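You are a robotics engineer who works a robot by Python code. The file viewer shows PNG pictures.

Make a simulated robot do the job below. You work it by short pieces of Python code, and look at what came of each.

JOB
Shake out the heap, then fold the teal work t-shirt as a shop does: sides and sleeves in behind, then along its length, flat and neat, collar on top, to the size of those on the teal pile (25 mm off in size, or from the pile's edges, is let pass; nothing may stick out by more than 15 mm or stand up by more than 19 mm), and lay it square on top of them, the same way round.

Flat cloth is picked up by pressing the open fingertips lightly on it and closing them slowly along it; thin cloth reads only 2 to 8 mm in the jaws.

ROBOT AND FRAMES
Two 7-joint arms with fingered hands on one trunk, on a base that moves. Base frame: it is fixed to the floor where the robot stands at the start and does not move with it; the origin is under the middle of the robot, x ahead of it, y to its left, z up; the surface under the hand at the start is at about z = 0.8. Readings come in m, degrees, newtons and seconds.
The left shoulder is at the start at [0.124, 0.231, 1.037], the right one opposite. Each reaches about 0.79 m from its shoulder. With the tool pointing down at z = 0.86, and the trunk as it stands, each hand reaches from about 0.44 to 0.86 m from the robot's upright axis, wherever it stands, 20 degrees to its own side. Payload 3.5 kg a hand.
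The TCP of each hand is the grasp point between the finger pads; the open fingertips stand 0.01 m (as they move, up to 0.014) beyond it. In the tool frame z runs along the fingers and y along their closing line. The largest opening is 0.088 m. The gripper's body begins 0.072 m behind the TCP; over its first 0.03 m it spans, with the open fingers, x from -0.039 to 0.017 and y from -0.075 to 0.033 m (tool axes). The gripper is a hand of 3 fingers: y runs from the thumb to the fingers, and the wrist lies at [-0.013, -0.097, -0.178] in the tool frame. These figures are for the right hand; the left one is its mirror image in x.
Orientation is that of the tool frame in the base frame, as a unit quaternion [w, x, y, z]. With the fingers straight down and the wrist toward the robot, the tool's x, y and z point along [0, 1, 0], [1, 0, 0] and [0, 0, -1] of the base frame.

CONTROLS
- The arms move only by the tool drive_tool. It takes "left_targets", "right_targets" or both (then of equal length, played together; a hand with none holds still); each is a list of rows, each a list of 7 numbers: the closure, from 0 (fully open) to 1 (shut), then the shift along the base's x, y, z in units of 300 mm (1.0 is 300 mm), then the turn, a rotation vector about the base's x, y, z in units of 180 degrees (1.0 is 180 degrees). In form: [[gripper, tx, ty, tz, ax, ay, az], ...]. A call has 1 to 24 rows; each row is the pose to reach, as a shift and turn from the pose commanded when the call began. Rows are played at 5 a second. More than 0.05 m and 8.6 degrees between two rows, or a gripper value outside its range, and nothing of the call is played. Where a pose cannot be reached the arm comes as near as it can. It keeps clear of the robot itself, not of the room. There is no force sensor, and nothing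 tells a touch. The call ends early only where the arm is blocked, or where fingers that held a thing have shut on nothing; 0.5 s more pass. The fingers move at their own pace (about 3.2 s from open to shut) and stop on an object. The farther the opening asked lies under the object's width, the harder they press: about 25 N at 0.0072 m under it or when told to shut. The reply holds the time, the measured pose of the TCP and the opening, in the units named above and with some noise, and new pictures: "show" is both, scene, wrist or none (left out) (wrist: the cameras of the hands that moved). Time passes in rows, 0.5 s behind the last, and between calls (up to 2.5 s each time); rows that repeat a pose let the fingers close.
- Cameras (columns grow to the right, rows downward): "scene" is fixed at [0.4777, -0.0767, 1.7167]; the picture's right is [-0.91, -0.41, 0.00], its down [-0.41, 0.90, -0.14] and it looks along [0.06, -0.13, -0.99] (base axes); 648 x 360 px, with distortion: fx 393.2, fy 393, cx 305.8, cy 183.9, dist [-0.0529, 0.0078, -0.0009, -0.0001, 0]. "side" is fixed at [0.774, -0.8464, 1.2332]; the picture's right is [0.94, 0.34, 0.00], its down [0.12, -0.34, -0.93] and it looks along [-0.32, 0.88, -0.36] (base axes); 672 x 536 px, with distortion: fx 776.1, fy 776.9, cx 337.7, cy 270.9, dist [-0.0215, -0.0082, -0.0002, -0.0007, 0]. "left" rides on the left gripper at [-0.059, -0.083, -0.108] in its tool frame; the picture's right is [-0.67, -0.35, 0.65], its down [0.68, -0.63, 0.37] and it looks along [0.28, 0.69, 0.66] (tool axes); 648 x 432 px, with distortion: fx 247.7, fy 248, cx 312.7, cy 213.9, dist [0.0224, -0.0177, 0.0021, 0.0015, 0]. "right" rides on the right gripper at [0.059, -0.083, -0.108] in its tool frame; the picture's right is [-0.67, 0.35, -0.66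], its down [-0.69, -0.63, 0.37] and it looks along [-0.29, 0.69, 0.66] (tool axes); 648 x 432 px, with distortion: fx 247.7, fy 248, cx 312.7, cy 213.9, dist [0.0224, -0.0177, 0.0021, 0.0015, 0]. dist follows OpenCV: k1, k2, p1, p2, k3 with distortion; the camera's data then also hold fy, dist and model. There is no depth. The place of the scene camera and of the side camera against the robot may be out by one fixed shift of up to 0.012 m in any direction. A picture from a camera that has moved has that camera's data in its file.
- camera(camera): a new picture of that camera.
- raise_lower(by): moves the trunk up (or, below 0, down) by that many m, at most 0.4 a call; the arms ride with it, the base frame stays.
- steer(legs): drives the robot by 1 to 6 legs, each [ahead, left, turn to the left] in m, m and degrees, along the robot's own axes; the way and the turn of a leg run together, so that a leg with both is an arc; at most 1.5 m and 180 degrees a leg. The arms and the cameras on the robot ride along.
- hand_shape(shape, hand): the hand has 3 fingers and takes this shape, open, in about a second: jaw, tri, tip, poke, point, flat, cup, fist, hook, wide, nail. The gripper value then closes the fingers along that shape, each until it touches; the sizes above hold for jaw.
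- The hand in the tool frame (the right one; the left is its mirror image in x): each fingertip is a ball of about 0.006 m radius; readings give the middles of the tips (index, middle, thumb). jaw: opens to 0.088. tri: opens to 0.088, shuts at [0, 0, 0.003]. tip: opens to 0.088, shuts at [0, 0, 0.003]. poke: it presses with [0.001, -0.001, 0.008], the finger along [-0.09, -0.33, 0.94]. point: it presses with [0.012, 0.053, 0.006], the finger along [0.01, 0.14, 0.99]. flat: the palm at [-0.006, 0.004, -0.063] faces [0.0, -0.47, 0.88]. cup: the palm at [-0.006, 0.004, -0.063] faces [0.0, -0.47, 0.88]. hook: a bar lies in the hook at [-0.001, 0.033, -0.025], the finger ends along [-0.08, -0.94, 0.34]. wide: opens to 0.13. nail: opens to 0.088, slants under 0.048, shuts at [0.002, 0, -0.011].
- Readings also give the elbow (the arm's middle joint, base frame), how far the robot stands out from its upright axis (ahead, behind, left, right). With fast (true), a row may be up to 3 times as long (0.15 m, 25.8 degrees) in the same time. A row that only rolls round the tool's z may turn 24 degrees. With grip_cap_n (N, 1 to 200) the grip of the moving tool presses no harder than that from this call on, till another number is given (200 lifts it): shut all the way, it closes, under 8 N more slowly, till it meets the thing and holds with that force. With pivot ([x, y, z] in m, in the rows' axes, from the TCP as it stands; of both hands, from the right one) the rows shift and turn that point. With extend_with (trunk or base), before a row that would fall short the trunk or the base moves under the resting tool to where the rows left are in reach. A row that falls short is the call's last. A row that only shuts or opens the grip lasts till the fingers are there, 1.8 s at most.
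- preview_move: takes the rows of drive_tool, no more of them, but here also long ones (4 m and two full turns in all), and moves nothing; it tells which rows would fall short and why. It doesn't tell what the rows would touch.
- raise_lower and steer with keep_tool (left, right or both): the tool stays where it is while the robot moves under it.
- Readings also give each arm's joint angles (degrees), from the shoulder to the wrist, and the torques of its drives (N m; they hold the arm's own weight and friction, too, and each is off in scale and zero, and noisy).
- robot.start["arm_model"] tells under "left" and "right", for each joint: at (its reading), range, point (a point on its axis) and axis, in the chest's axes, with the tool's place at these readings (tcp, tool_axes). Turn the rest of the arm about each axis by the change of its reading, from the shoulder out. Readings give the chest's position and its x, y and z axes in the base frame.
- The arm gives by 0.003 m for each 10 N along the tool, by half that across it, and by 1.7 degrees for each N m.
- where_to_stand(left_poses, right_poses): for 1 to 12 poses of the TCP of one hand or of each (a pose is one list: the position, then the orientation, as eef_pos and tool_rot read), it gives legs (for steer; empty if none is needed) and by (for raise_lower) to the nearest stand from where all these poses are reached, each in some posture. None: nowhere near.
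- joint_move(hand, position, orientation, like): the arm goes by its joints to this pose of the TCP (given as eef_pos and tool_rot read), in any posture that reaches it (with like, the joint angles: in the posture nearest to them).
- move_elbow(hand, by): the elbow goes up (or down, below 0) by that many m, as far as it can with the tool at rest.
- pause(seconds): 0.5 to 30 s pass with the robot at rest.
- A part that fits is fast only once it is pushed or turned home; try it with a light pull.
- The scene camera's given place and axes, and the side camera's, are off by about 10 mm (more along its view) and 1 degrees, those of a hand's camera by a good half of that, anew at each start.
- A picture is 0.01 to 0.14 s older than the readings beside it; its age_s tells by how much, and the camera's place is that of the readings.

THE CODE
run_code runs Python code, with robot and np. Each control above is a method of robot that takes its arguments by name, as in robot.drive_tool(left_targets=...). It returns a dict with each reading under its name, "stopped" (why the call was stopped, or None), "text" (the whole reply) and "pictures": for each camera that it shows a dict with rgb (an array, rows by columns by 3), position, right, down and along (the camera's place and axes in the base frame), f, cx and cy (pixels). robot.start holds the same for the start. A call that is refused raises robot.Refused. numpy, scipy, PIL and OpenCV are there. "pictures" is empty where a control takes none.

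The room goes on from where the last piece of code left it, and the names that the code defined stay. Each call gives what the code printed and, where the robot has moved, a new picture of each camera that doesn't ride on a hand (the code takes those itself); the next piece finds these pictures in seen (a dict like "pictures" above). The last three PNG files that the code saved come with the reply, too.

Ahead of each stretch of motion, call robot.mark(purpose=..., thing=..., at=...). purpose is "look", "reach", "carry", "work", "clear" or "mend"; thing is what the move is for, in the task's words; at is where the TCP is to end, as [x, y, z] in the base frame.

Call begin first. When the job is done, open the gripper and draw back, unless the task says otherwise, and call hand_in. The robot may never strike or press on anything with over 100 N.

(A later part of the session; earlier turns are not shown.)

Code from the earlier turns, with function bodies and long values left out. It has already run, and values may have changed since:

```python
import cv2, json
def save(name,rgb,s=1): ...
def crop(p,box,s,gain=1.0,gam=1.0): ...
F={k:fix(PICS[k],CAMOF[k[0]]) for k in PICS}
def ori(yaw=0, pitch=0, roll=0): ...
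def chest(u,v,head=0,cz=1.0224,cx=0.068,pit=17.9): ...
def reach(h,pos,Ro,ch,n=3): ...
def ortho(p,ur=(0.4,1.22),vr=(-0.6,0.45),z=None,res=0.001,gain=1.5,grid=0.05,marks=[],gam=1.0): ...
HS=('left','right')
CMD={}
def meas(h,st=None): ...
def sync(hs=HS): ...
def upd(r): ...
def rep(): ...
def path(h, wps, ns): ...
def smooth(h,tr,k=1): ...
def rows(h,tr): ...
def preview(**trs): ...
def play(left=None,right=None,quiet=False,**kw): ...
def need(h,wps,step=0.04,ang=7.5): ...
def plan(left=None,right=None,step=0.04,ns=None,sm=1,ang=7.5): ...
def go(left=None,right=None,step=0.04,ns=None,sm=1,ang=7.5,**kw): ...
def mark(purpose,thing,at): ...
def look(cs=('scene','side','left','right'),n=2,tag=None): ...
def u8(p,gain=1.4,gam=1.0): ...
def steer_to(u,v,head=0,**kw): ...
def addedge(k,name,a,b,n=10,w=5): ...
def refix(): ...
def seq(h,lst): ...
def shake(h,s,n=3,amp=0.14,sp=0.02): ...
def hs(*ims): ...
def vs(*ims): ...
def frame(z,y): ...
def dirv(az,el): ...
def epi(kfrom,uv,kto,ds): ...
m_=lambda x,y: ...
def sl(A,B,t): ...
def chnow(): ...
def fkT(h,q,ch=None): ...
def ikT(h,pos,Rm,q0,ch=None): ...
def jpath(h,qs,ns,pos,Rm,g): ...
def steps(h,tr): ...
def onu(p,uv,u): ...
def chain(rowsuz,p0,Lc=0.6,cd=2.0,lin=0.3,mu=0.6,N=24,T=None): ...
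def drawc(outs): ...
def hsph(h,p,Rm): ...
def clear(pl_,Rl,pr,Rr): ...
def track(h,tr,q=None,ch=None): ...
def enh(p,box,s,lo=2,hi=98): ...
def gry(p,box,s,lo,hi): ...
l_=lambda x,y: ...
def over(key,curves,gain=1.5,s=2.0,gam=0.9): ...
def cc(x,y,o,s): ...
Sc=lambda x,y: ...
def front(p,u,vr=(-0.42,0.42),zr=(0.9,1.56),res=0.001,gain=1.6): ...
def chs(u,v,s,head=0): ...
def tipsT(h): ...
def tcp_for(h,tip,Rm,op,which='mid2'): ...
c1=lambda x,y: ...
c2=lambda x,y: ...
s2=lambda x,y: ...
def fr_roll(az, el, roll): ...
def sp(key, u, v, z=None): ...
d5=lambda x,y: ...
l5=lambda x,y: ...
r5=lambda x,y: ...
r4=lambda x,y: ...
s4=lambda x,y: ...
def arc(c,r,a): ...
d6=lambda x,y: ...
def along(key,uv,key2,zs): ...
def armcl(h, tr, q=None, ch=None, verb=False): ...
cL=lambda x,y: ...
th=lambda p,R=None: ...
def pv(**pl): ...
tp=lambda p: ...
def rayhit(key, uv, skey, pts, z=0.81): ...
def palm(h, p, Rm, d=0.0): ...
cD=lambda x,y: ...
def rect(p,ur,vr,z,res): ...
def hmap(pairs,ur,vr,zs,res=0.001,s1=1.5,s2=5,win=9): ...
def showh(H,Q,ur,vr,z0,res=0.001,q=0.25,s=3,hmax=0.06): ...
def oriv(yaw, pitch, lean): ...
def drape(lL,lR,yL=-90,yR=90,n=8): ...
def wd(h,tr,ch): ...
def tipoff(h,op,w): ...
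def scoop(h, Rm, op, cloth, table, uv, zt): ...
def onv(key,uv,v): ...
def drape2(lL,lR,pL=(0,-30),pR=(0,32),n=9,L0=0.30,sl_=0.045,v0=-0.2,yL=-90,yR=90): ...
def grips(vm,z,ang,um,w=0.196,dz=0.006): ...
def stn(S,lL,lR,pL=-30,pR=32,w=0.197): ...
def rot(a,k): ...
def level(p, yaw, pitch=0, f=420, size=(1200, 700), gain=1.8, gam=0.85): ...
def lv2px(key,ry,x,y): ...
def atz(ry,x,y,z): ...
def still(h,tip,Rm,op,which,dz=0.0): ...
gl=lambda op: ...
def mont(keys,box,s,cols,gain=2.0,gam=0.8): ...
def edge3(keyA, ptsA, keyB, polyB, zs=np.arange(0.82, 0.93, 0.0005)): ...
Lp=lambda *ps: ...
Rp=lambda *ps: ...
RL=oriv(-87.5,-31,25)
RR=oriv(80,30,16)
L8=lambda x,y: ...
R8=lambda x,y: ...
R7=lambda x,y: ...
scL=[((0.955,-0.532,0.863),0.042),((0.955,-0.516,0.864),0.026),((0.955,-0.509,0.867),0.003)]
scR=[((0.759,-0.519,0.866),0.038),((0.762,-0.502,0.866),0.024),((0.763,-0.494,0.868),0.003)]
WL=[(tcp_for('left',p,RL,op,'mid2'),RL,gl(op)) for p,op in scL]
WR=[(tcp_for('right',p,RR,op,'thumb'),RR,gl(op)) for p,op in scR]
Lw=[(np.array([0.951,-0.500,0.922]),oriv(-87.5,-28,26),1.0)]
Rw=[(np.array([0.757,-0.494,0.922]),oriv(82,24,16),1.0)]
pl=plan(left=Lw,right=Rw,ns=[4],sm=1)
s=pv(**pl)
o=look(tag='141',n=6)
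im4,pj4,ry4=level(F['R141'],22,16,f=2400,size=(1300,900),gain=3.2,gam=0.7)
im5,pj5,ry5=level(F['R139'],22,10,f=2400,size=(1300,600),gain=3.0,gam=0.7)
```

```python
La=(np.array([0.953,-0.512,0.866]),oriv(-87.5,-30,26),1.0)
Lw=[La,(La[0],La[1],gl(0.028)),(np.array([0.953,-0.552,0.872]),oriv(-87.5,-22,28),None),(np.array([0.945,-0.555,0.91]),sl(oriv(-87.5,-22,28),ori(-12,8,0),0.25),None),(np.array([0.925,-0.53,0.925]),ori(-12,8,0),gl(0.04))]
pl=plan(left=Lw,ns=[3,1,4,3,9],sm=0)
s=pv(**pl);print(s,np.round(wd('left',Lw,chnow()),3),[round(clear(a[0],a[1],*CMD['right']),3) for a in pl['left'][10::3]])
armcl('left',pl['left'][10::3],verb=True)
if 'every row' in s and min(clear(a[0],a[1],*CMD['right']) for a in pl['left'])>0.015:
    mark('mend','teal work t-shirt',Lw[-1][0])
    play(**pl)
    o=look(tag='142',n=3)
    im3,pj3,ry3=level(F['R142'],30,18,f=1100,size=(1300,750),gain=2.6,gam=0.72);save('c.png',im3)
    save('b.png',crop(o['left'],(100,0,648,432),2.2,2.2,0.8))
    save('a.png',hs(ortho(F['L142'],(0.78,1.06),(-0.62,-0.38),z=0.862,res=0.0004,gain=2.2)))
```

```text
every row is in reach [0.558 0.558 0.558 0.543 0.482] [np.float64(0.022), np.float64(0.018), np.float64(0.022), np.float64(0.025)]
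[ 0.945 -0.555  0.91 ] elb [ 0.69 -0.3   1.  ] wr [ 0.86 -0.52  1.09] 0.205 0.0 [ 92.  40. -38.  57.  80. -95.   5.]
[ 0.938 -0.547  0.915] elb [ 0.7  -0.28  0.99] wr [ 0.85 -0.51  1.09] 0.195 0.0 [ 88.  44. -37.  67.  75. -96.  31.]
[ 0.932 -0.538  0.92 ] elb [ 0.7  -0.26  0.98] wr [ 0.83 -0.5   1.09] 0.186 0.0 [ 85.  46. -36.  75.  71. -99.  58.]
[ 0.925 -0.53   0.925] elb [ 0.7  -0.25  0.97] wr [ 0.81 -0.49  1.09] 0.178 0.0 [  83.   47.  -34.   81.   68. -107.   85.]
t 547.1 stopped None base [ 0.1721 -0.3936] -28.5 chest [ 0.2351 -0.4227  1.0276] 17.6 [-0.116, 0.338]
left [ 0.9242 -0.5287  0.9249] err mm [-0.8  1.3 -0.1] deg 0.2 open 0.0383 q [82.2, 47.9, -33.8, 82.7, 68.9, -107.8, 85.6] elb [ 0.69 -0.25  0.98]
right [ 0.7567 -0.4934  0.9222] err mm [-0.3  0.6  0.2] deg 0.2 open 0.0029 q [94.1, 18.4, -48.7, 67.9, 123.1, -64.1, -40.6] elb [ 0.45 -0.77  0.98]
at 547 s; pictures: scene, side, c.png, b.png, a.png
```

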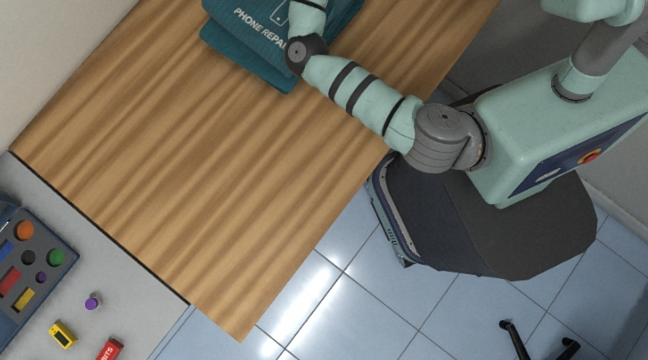

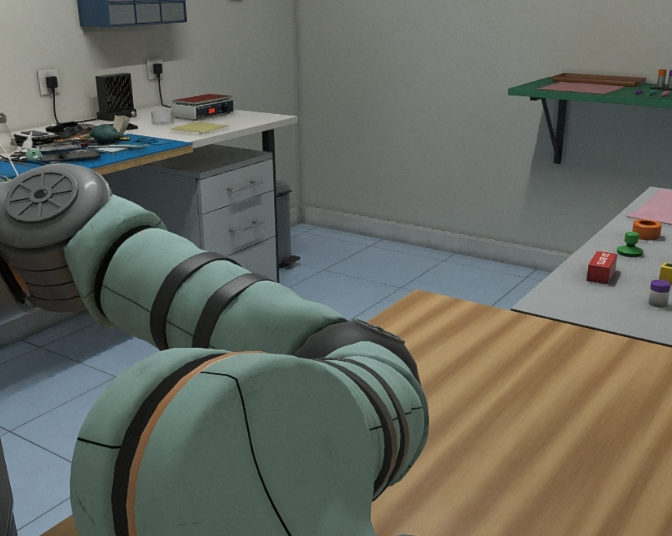

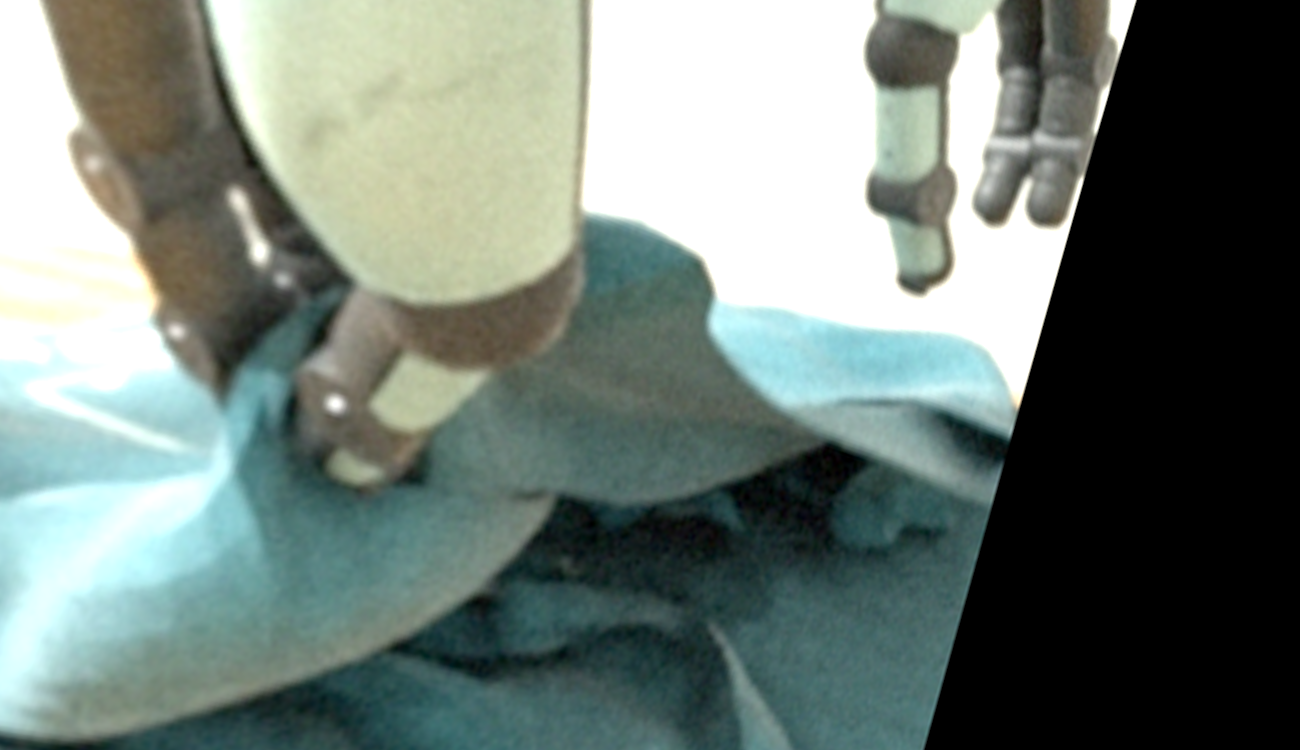

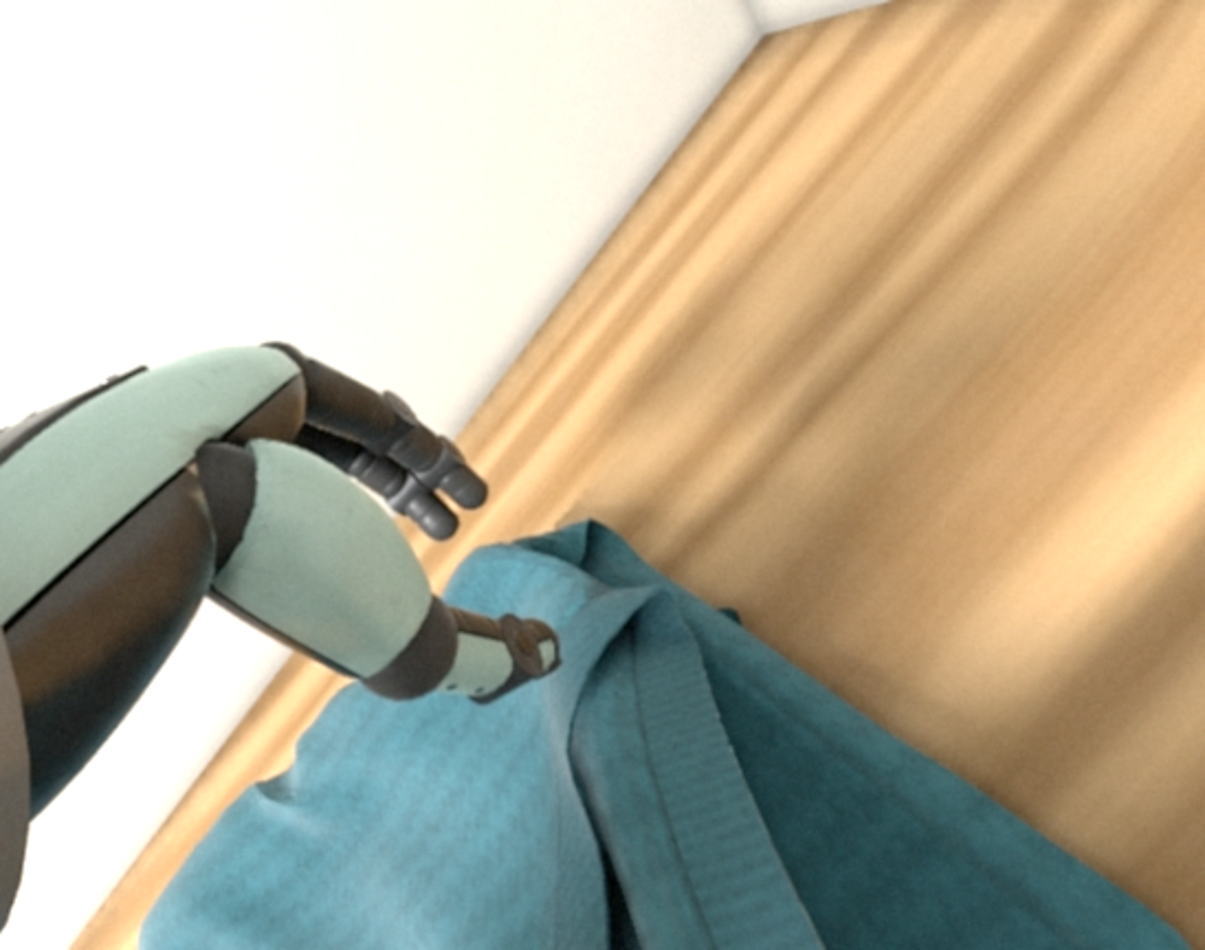

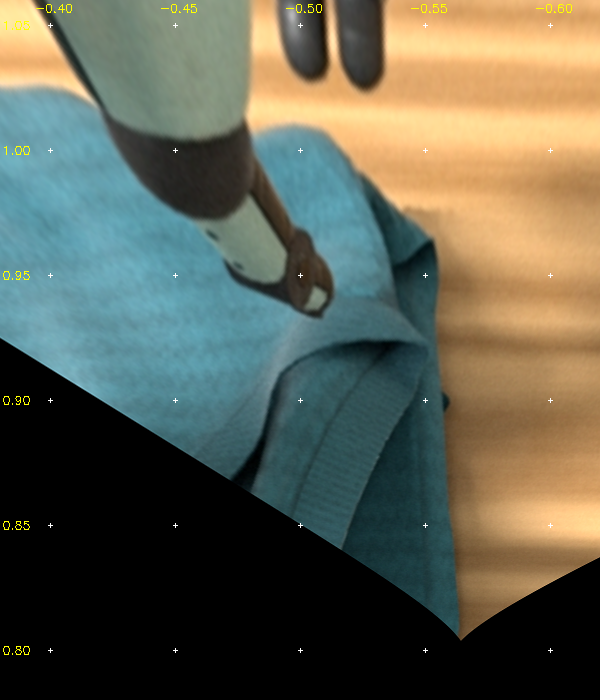

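```python
RL=ori(-8,6,0);c0=np.array([0.920,-0.525,0.8665])
Lw=[(c0+[0,0,0.025],RL,gl(0.038)),(c0,RL,gl(0.038)),(c0+[0.002,0,0.0],RL,1.0)]
pl=plan(left=Lw,ns=[2,3,7],sm=0);pl['left']+=[pl['left'][-1]]*2
s=pv(**pl);cl=min(clear(a[0],a[1],*CMD['right']) for a in pl['left']);print(s,cl)
if 'every row' in s and cl>0.012:
    mark('mend','teal work t-shirt',c0)
    play(**pl)
    o=look(tag='143',n=3)
    im3,pj3,ry3=level(F['R143'],30,18,f=1100,size=(1300,750),gain=2.6,gam=0.72);save('c.png',im3)
    save('b.png',crop(o['left'],(200,100,560,432),3,2.2,0.8))
```

```text
every row is in reach 0.008033731766928228
at 547 s; pictures: scene, side
```

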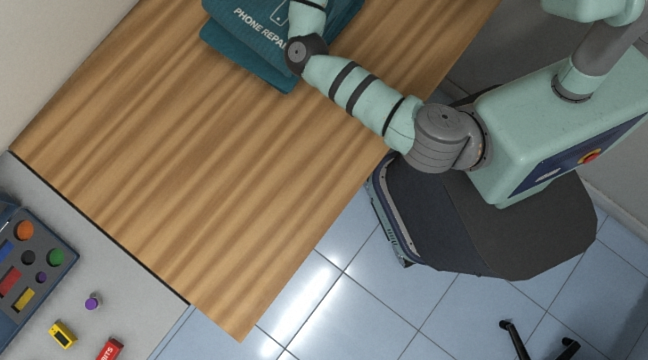

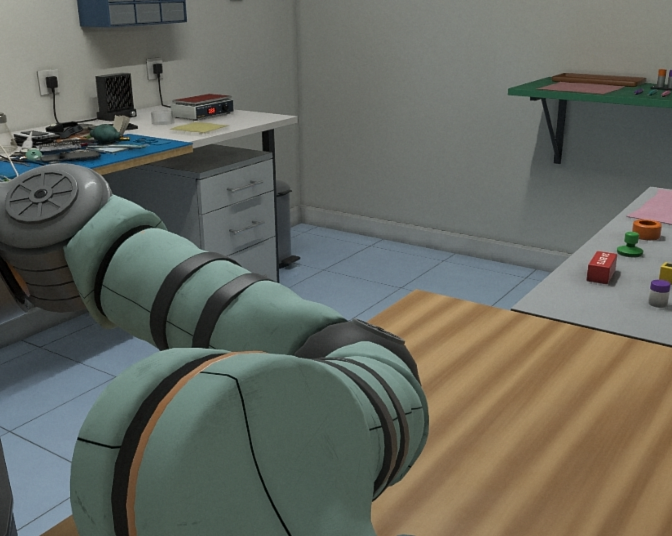

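```python
for yw,pt in [(-8,6),(-8,0),(-8,-4),(0,0),(8,0),(-16,0)]:
    R_=ori(yw,pt,0)
    print(yw,pt,round(clear(c0,R_,*CMD['right']),3),round(clear([0.922,-0.53,0.96],R_,[0.757,-0.51,0.96],oriv(85,26,16)),3),round(clear([0.922,-0.56,0.868],R_,[0.757,-0.55,0.868],oriv(88,30,16)),3))
RL=ori(0,-1,0);c0=np.array([0.920,-0.524,0.8665])
Lw=[(c0+[0,0,0.025],RL,gl(0.038)),(c0,RL,gl(0.038)),(c0+[0.002,0,0.0],RL,1.0)]
pl=plan(left=Lw,ns=[3,3,7],sm=0);pl['left']+=[pl['left'][-1]]*2
s=pv(**pl);cl=min(clear(a[0],a[1],*CMD['right']) for a in pl['left']);print(s,cl)
if 'every row' in s and cl>0.015:
    mark('mend','teal work t-shirt',c0)
    play(**pl)
    o=look(tag='143',n=3)
    im3,pj3,ry3=level(F['R143'],30,18,f=1100,size=(1300,750),gain=2.6,gam=0.72);save('c.png',im3)
    save('b.png',crop(o['left'],(200,100,560,432),3,2.2,0.8))
```

```text
-8 6 0.008 0.029 0.032
-8 0 0.028 0.039 0.044
-8 -4 0.042 0.047 0.051
0 0 0.024 0.044 0.046
8 0 0.024 0.053 0.052
-16 0 0.035 0.039 0.037
every row is in reach 0.027986276227361214
t 551.4 stopped None base [ 0.1721 -0.3936] -28.5 chest [ 0.235  -0.4227  1.0276] 17.6 [-0.116, 0.338]
left [ 0.9215 -0.5231  0.8666] err mm [-0.5  0.9  0.1] deg 0.1 open 0.004 q [81.3, 43.2, -35.4, 74.5, 71.8, -114.9, 97.4] elb [ 0.69 -0.27  0.96]
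right [ 0.7567 -0.4934  0.9222] err mm [-0.3  0.6  0.2] deg 0.2 open 0.0029 q [94.1, 18.4, -48.7, 67.9, 123.0, -64.1, -40.6] elb [ 0.45 -0.77  0.98]
at 552 s; pictures: scene, side, c.png, b.png
```

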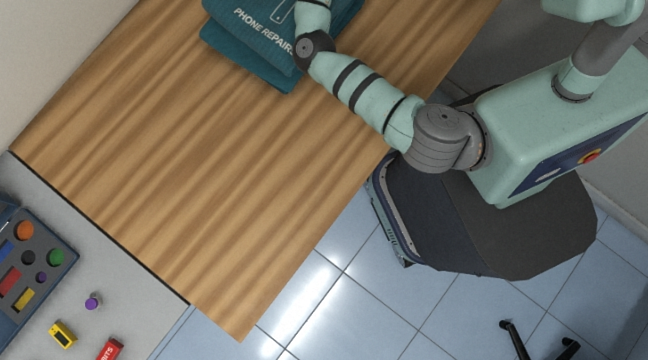

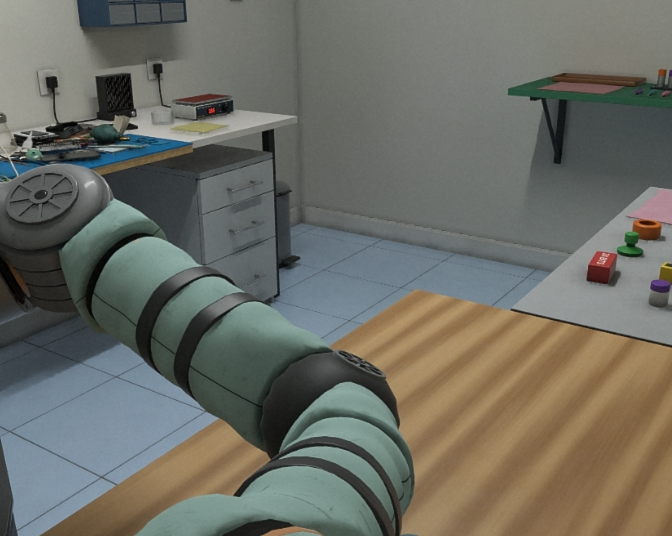

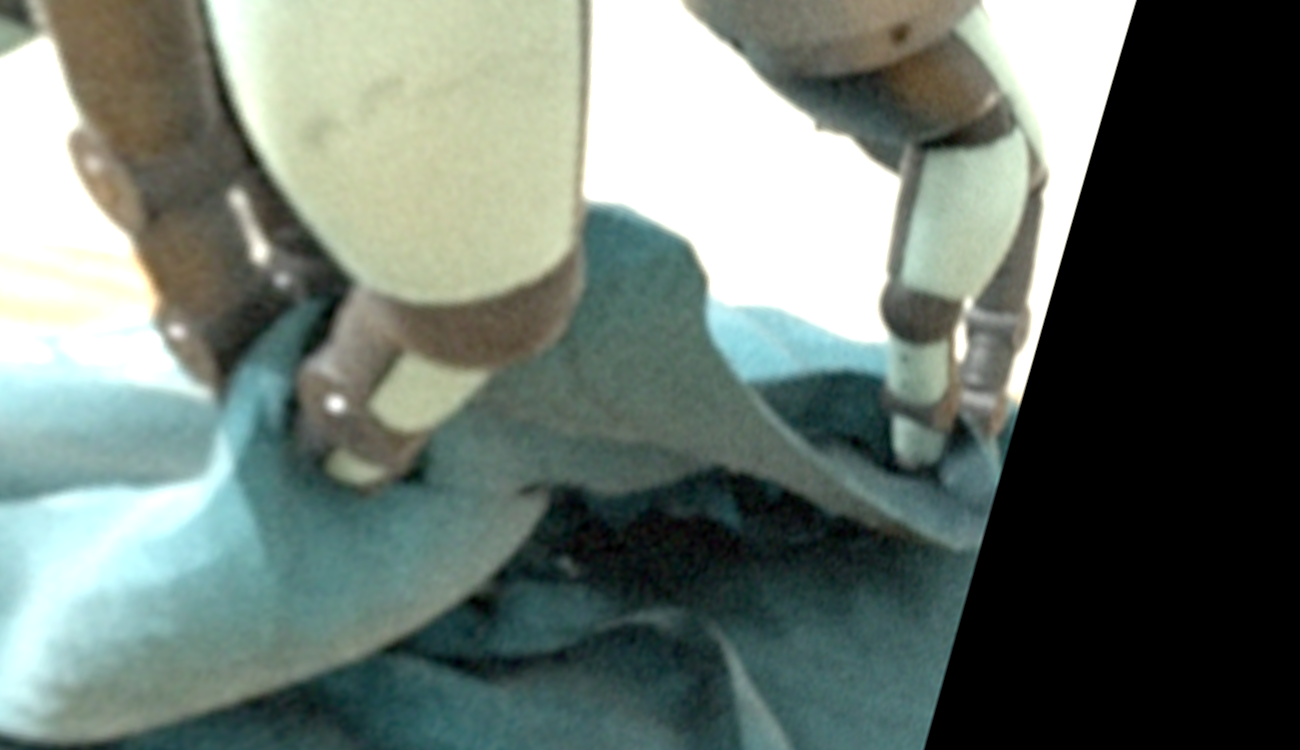

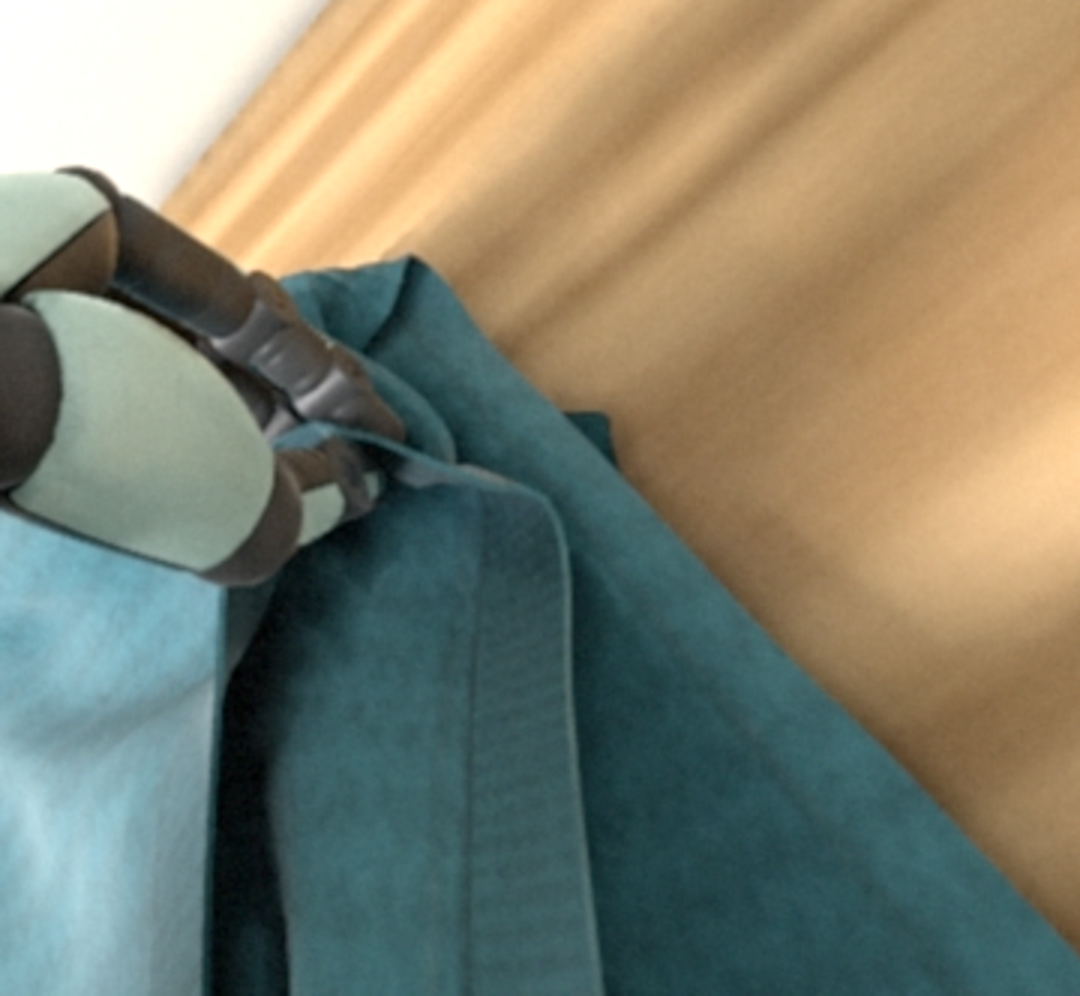

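```python
Lw=[(np.array([0.922,-0.510,0.925]),RL,1.0)]
pl=plan(left=Lw,ns=[4],sm=1)
s=pv(**pl);print(s)
if 'every row' in s:
    mark('work','teal work t-shirt',Lw[-1][0])
    play(**pl)
    o=look(tag='144',n=3)
    im3,pj3,ry3=level(F['R144'],30,18,f=1100,size=(1300,750),gain=2.8,gam=0.72);save('c.png',im3)
    save('b.png',crop(o['left'],(200,100,648,432),2.6,2.4,0.8))
```

```text
every row is in reach
t 553.4 stopped None base [ 0.1721 -0.3936] -28.5 chest [ 0.2349 -0.4228  1.0276] 17.6 [-0.116, 0.338]
left [ 0.9213 -0.509   0.9248] err mm [-0.7  1.  -0.2] deg 0.2 open 0.0015 q [85.7, 45.6, -32.4, 75.4, 78.9, -123.3, 98.9] elb [ 0.7  -0.27  0.99]
right [ 0.7566 -0.4935  0.9222] err mm [-0.4  0.5  0.2] deg 0.2 open 0.0029 q [94.1, 18.4, -48.7, 67.9, 123.0, -64.0, -40.6] elb [ 0.45 -0.77  0.98]
at 554 s; pictures: scene, side, c.png, b.png
```

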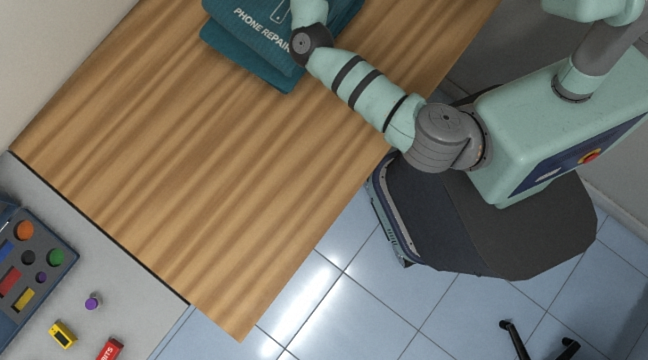

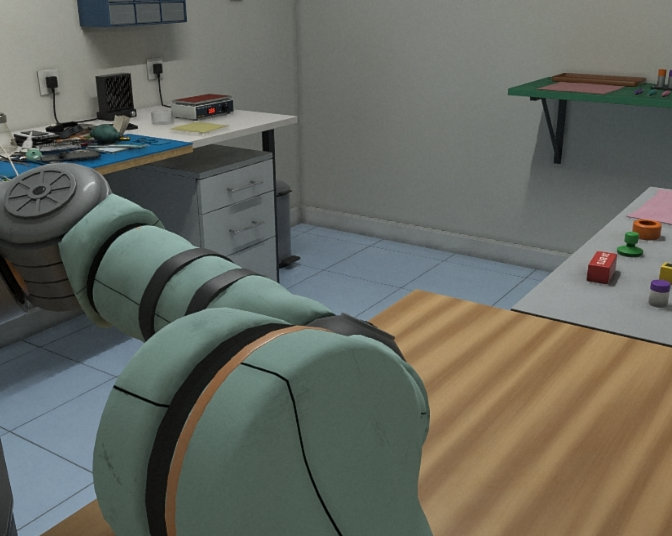

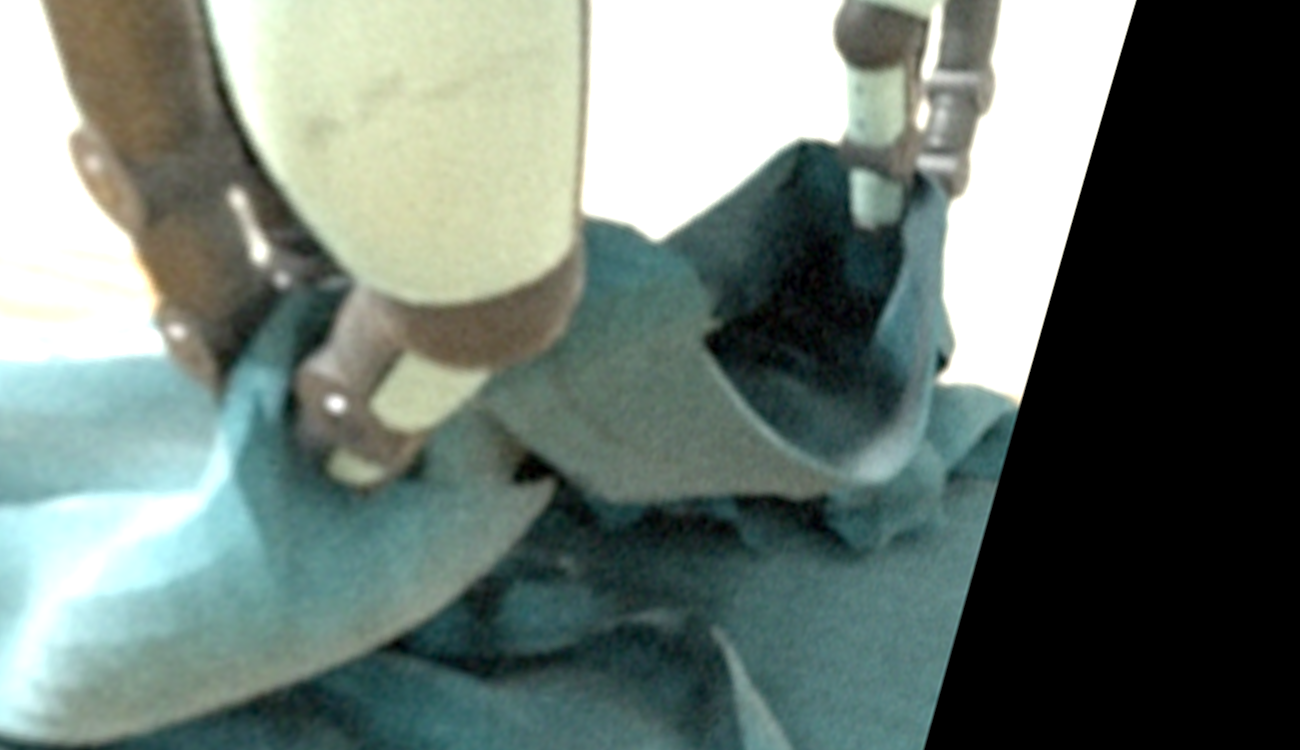

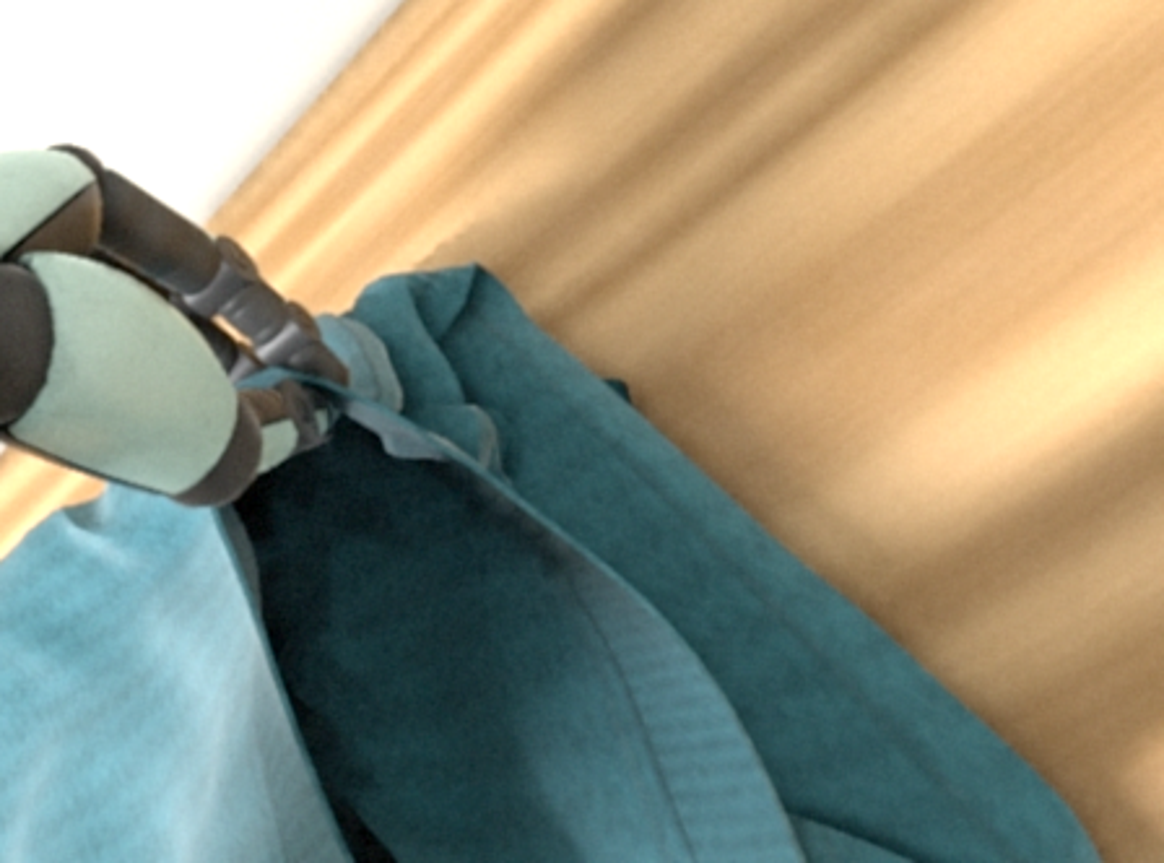

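```python
Lw=[(np.array([0.925,-0.500,0.962]),RL,1.0),(np.array([0.927,-0.530,0.960]),RL,1.0)]
Rw=[(np.array([0.756,-0.488,0.958]),oriv(84,24,16),1.0),(np.array([0.756,-0.522,0.956]),oriv(86,26,15),1.0)]
pl=plan(left=Lw,right=Rw,ns=[3,5],sm=1)
s=pv(**pl);print(s,min(clear(a[0],a[1],b[0],b[1]) for a,b in zip(pl['left'],pl['right'])));armcl('right',pl['right'][-1:],verb=True)
if 'every row' in s:
    mark('work','teal work t-shirt',Lw[-1][0])
    play(**pl)
    o=look(tag='145',n=3)
    save('a.png',hs(ortho(F['L144'],(0.78,1.04),(-0.62,-0.44),z=0.848,res=0.0005,gain=2.4),ortho(F['L145'],(0.78,1.04),(-0.62,-0.44),z=0.848,res=0.0005,gain=2.4),ortho(F['S145'],(0.68,1.04),(-0.52,-0.15),z=0.85,res=0.0006,gain=2)))
    im3,pj3,ry3=level(F['R145'],45,25,f=800,size=(1300,800),gain=2.6,gam=0.72);save('c.png',im3)
```

```text
every row is in reach 0.051926784524917655
[ 0.756 -0.522  0.956] elb [ 0.45 -0.78  0.99] wr [ 0.71 -0.68  1.07] 0.194 0.0002 [ 97.  19. -44.  60. 135. -75. -45.]
t 555.7 stopped None base [ 0.1721 -0.3936] -28.5 chest [ 0.2351 -0.4234  1.0276] 17.6 [-0.116, 0.338]
left [ 0.9263 -0.5298  0.9603] err mm [-0.7  0.2  0.3] deg 0.1 open 0.0015 q [92.5, 42.4, -32.9, 67.7, 79.0, -124.8, 97.1] elb [ 0.69 -0.3   1.01]
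right [ 0.7559 -0.5226  0.956 ] err mm [-0.1 -0.6  0. ] deg 0.1 open 0.0026 q [96.5, 19.1, -43.6, 61.4, 133.7, -75.6, -43.8] elb [ 0.45 -0.78  0.99]
at 556 s; pictures: scene, side, a.png, c.png
```

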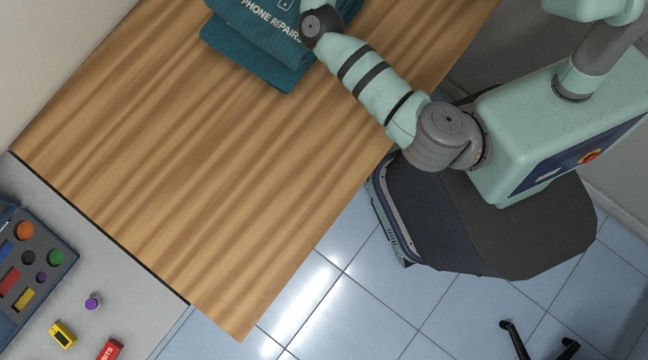

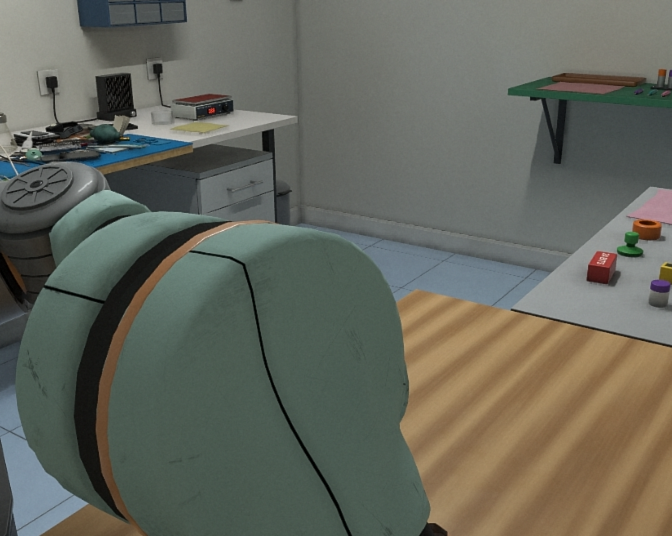

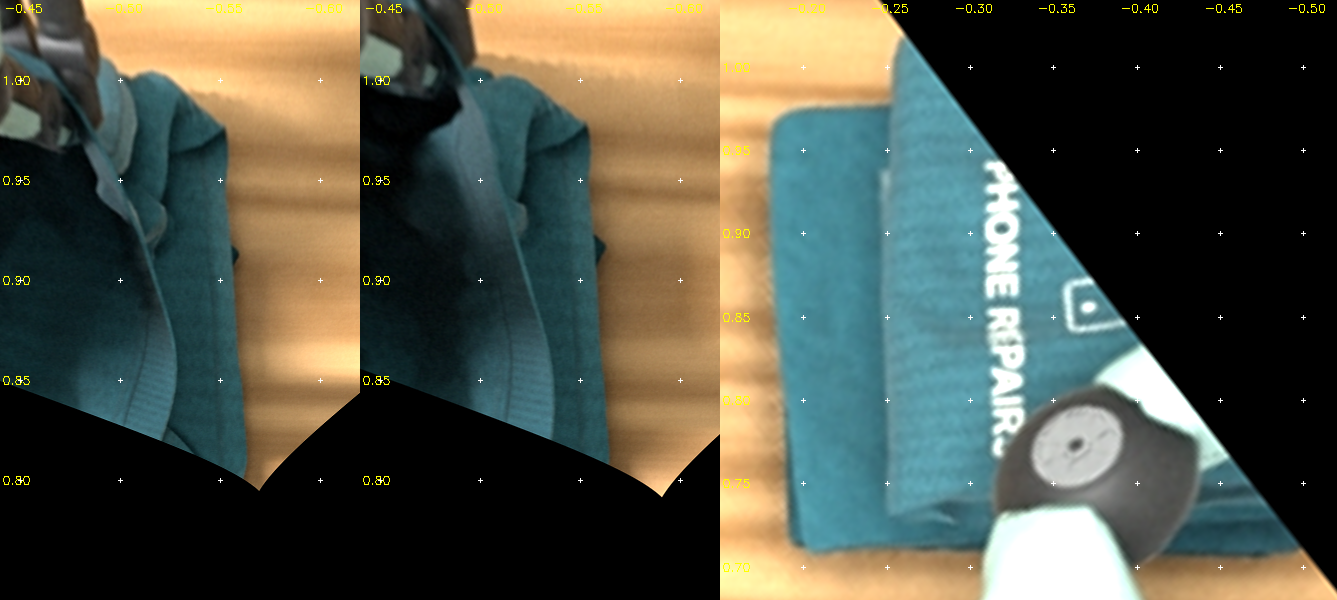

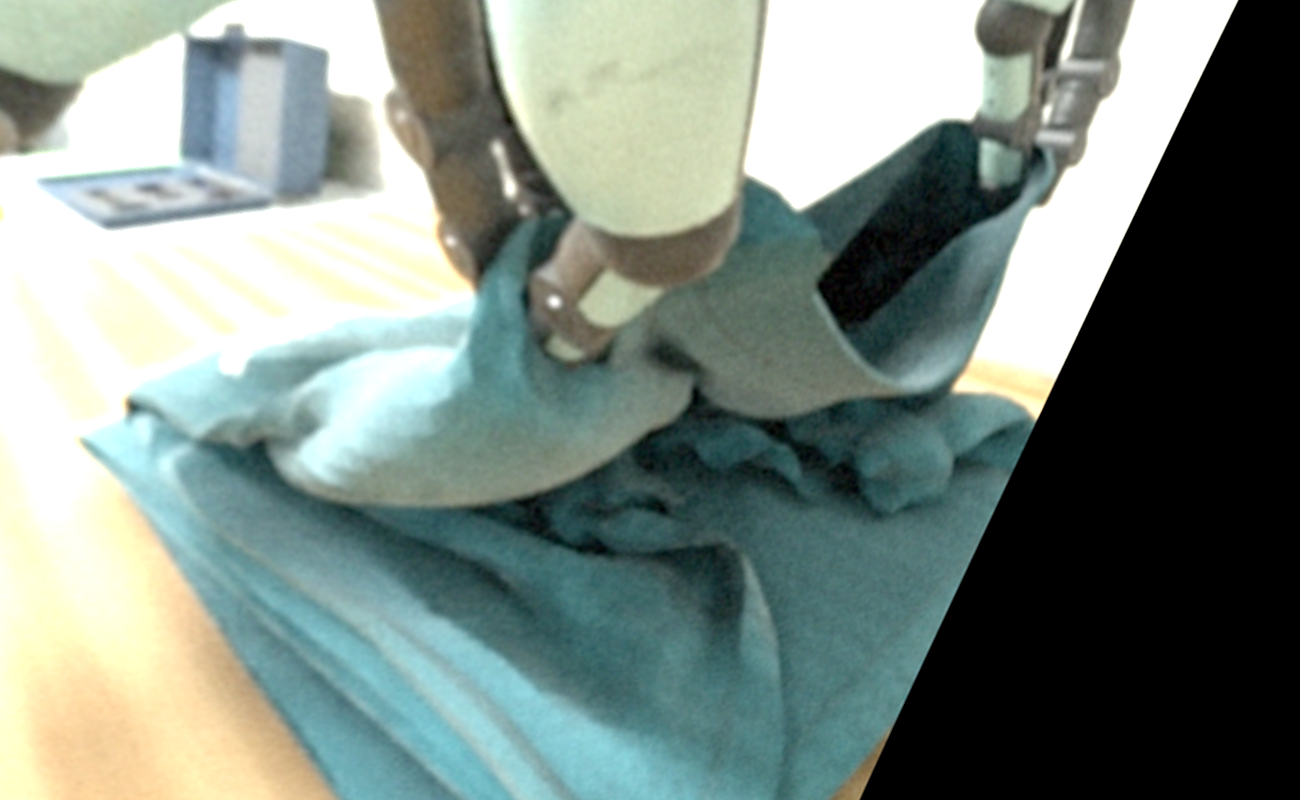

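```python
Lw=[(np.array([0.928,-0.553,0.915]),RL,1.0),(np.array([0.930,-0.567,0.878]),RL,1.0)]
Rw=[(np.array([0.756,-0.543,0.912]),oriv(87,28,15),1.0),(np.array([0.756,-0.557,0.868]),oriv(88,31,14),1.0)]
pl=plan(left=Lw,right=Rw,ns=[4,4],sm=1)
s=pv(**pl);print(s,min(clear(a[0],a[1],b[0],b[1]) for a,b in zip(pl['left'],pl['right'])));armcl('right',pl['right'][-1:],verb=True)
if 'every row' in s:
    mark('work','teal work t-shirt',Lw[-1][0])
    play(**pl)
    o=look(tag='146',n=3)
    save('a.png',hs(ortho(F['L146'],(0.78,1.04),(-0.64,-0.44),z=0.855,res=0.0004,gain=2.4),ortho(F['S146'],(0.68,1.04),(-0.52,-0.15),z=0.85,res=0.0006,gain=2)))
    im3,pj3,ry3=level(F['R146'],45,15,f=900,size=(1300,700),gain=2.4,gam=0.72);save('c.png',im3)
    save('b.png',crop(o['left'],(200,100,648,432),2.6,2.4,0.8))
```

```text
every row is in reach 0.052006829226013504
[ 0.756 -0.557  0.868] elb [ 0.44 -0.77  0.93] wr [ 0.72 -0.73  0.97] 0.138 0.0 [ 86.  17. -40.  52. 139. -81. -59.]
t 559.0 stopped None base [ 0.1721 -0.3936] -28.5 chest [ 0.2346 -0.4228  1.0287] 17.5 [-0.116, 0.338]
left [ 0.93   -0.5665  0.8778] err mm [-0.   0.5 -0.2] deg 0.0 open 0.0015 q [88.1, 36.1, -37.5, 62.0, 67.7, -110.9, 93.7] elb [ 0.69 -0.32  0.98]
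right [ 0.7552 -0.5569  0.8678] err mm [-0.8  0.1 -0.2] deg 0.3 open 0.0026 q [86.0, 17.2, -40.9, 54.3, 138.9, -80.1, -58.7] elb [ 0.43 -0.78  0.94]
at 561 s; pictures: scene, side, a.png, c.png, b.png
```

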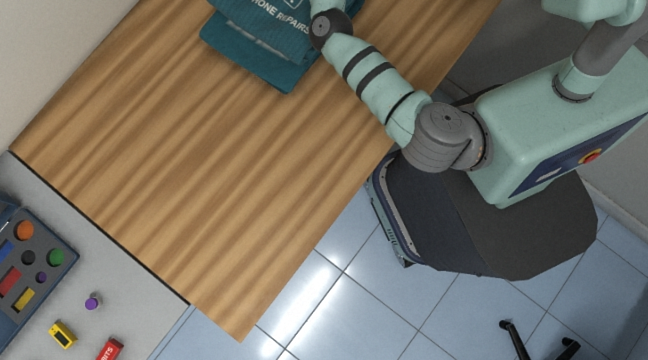

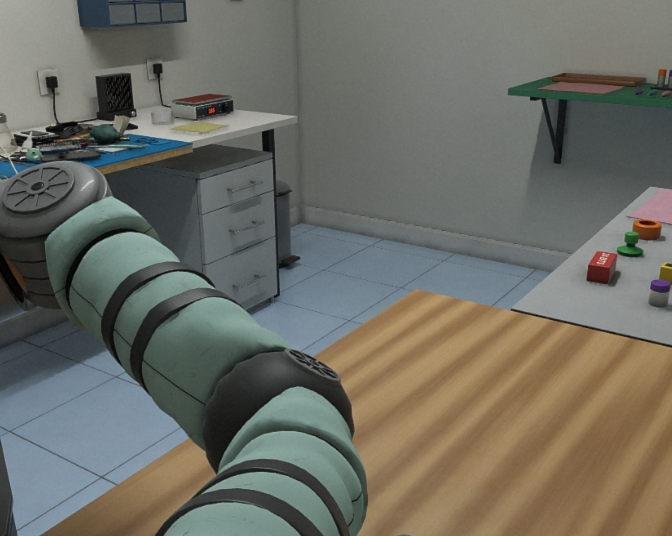

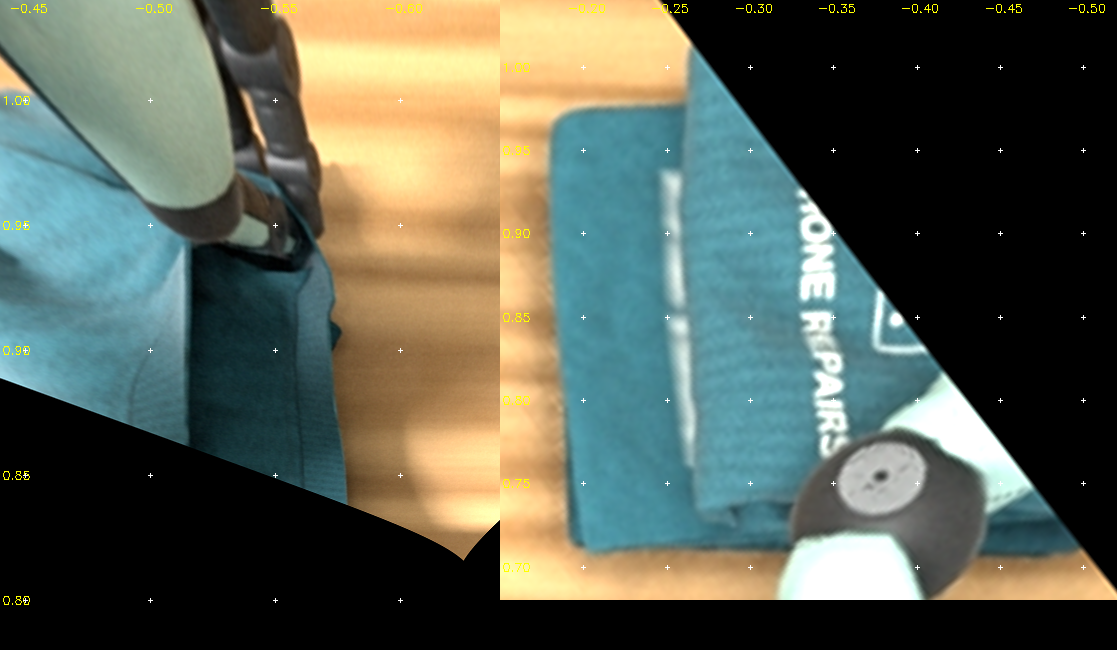

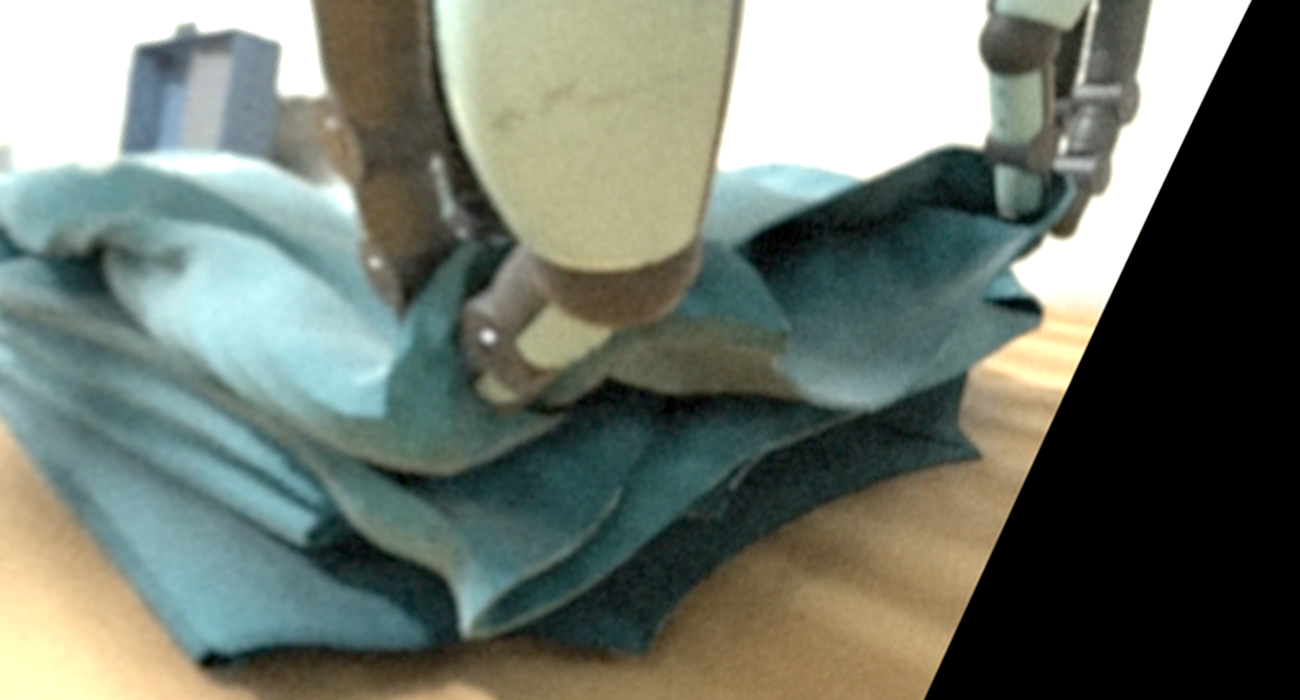

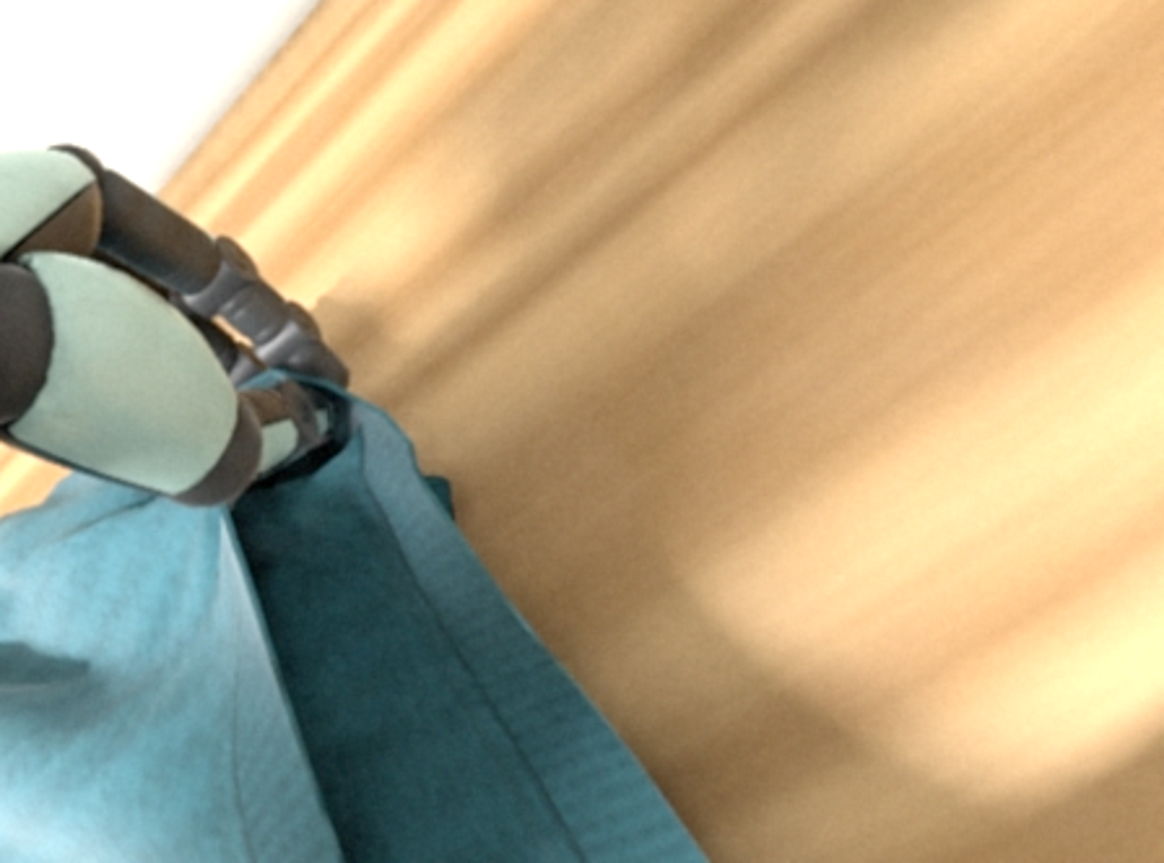

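```python
p0=CMD['left'][0];R2=oriv(-88,-28,22)
Lw=[(p0+[0,0,-0.004],RL,1.0),(p0+[0,0,-0.004],RL,gl(0.02)),(p0+[0,-0.004,0.03],sl(RL,R2,0.1),None),(np.array([0.912,-0.595,0.905]),R2,gl(0.036))]
pl=plan(left=Lw,ns=[1,1,2,11],sm=0)
s=pv(**pl);cl=min(clear(a[0],a[1],*CMD['right']) for a in pl['left']);print(s,cl,np.round(wd('left',Lw,chnow()),3))
if 'every row' in s and cl>0.015:
    mark('reach','teal work t-shirt',Lw[-1][0])
    play(**pl)
    o=look(tag='147',n=3)
    save('a.png',hs(ortho(F['L147'],(0.78,1.04),(-0.64,-0.44),z=0.858,res=0.0004,gain=2.4)))
    im3,pj3,ry3=level(F['R147'],35,15,f=1200,size=(1300,700),gain=2.4,gam=0.72);save('c.png',im3)
    save('b.png',crop(o['left'],(200,0,648,432),2.4,2.4,0.8))
```

```text
every row is in reach 0.02971908781207495 [0.536 0.536 0.542 0.578]
t 568.5 stopped None base [ 0.1721 -0.3936] -28.5 chest [ 0.2346 -0.4232  1.0287] 17.5 [-0.116, 0.338]
left [ 0.9119 -0.5939  0.9042] err mm [-0.1  1.1 -0.8] deg 0.3 open 0.0352 q [100.7, 27.4, -36.5, 38.2, 84.2, -108.3, -12.8] elb [ 0.67 -0.38  1.03]
right [ 0.7552 -0.5577  0.8682] err mm [-0.8 -0.7  0.2] deg 0.3 open 0.0026 q [86.1, 17.2, -40.8, 54.3, 139.0, -80.2, -58.6] elb [ 0.43 -0.78  0.94]
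at 570 s; pictures: scene, side, a.png, c.png, b.png
```

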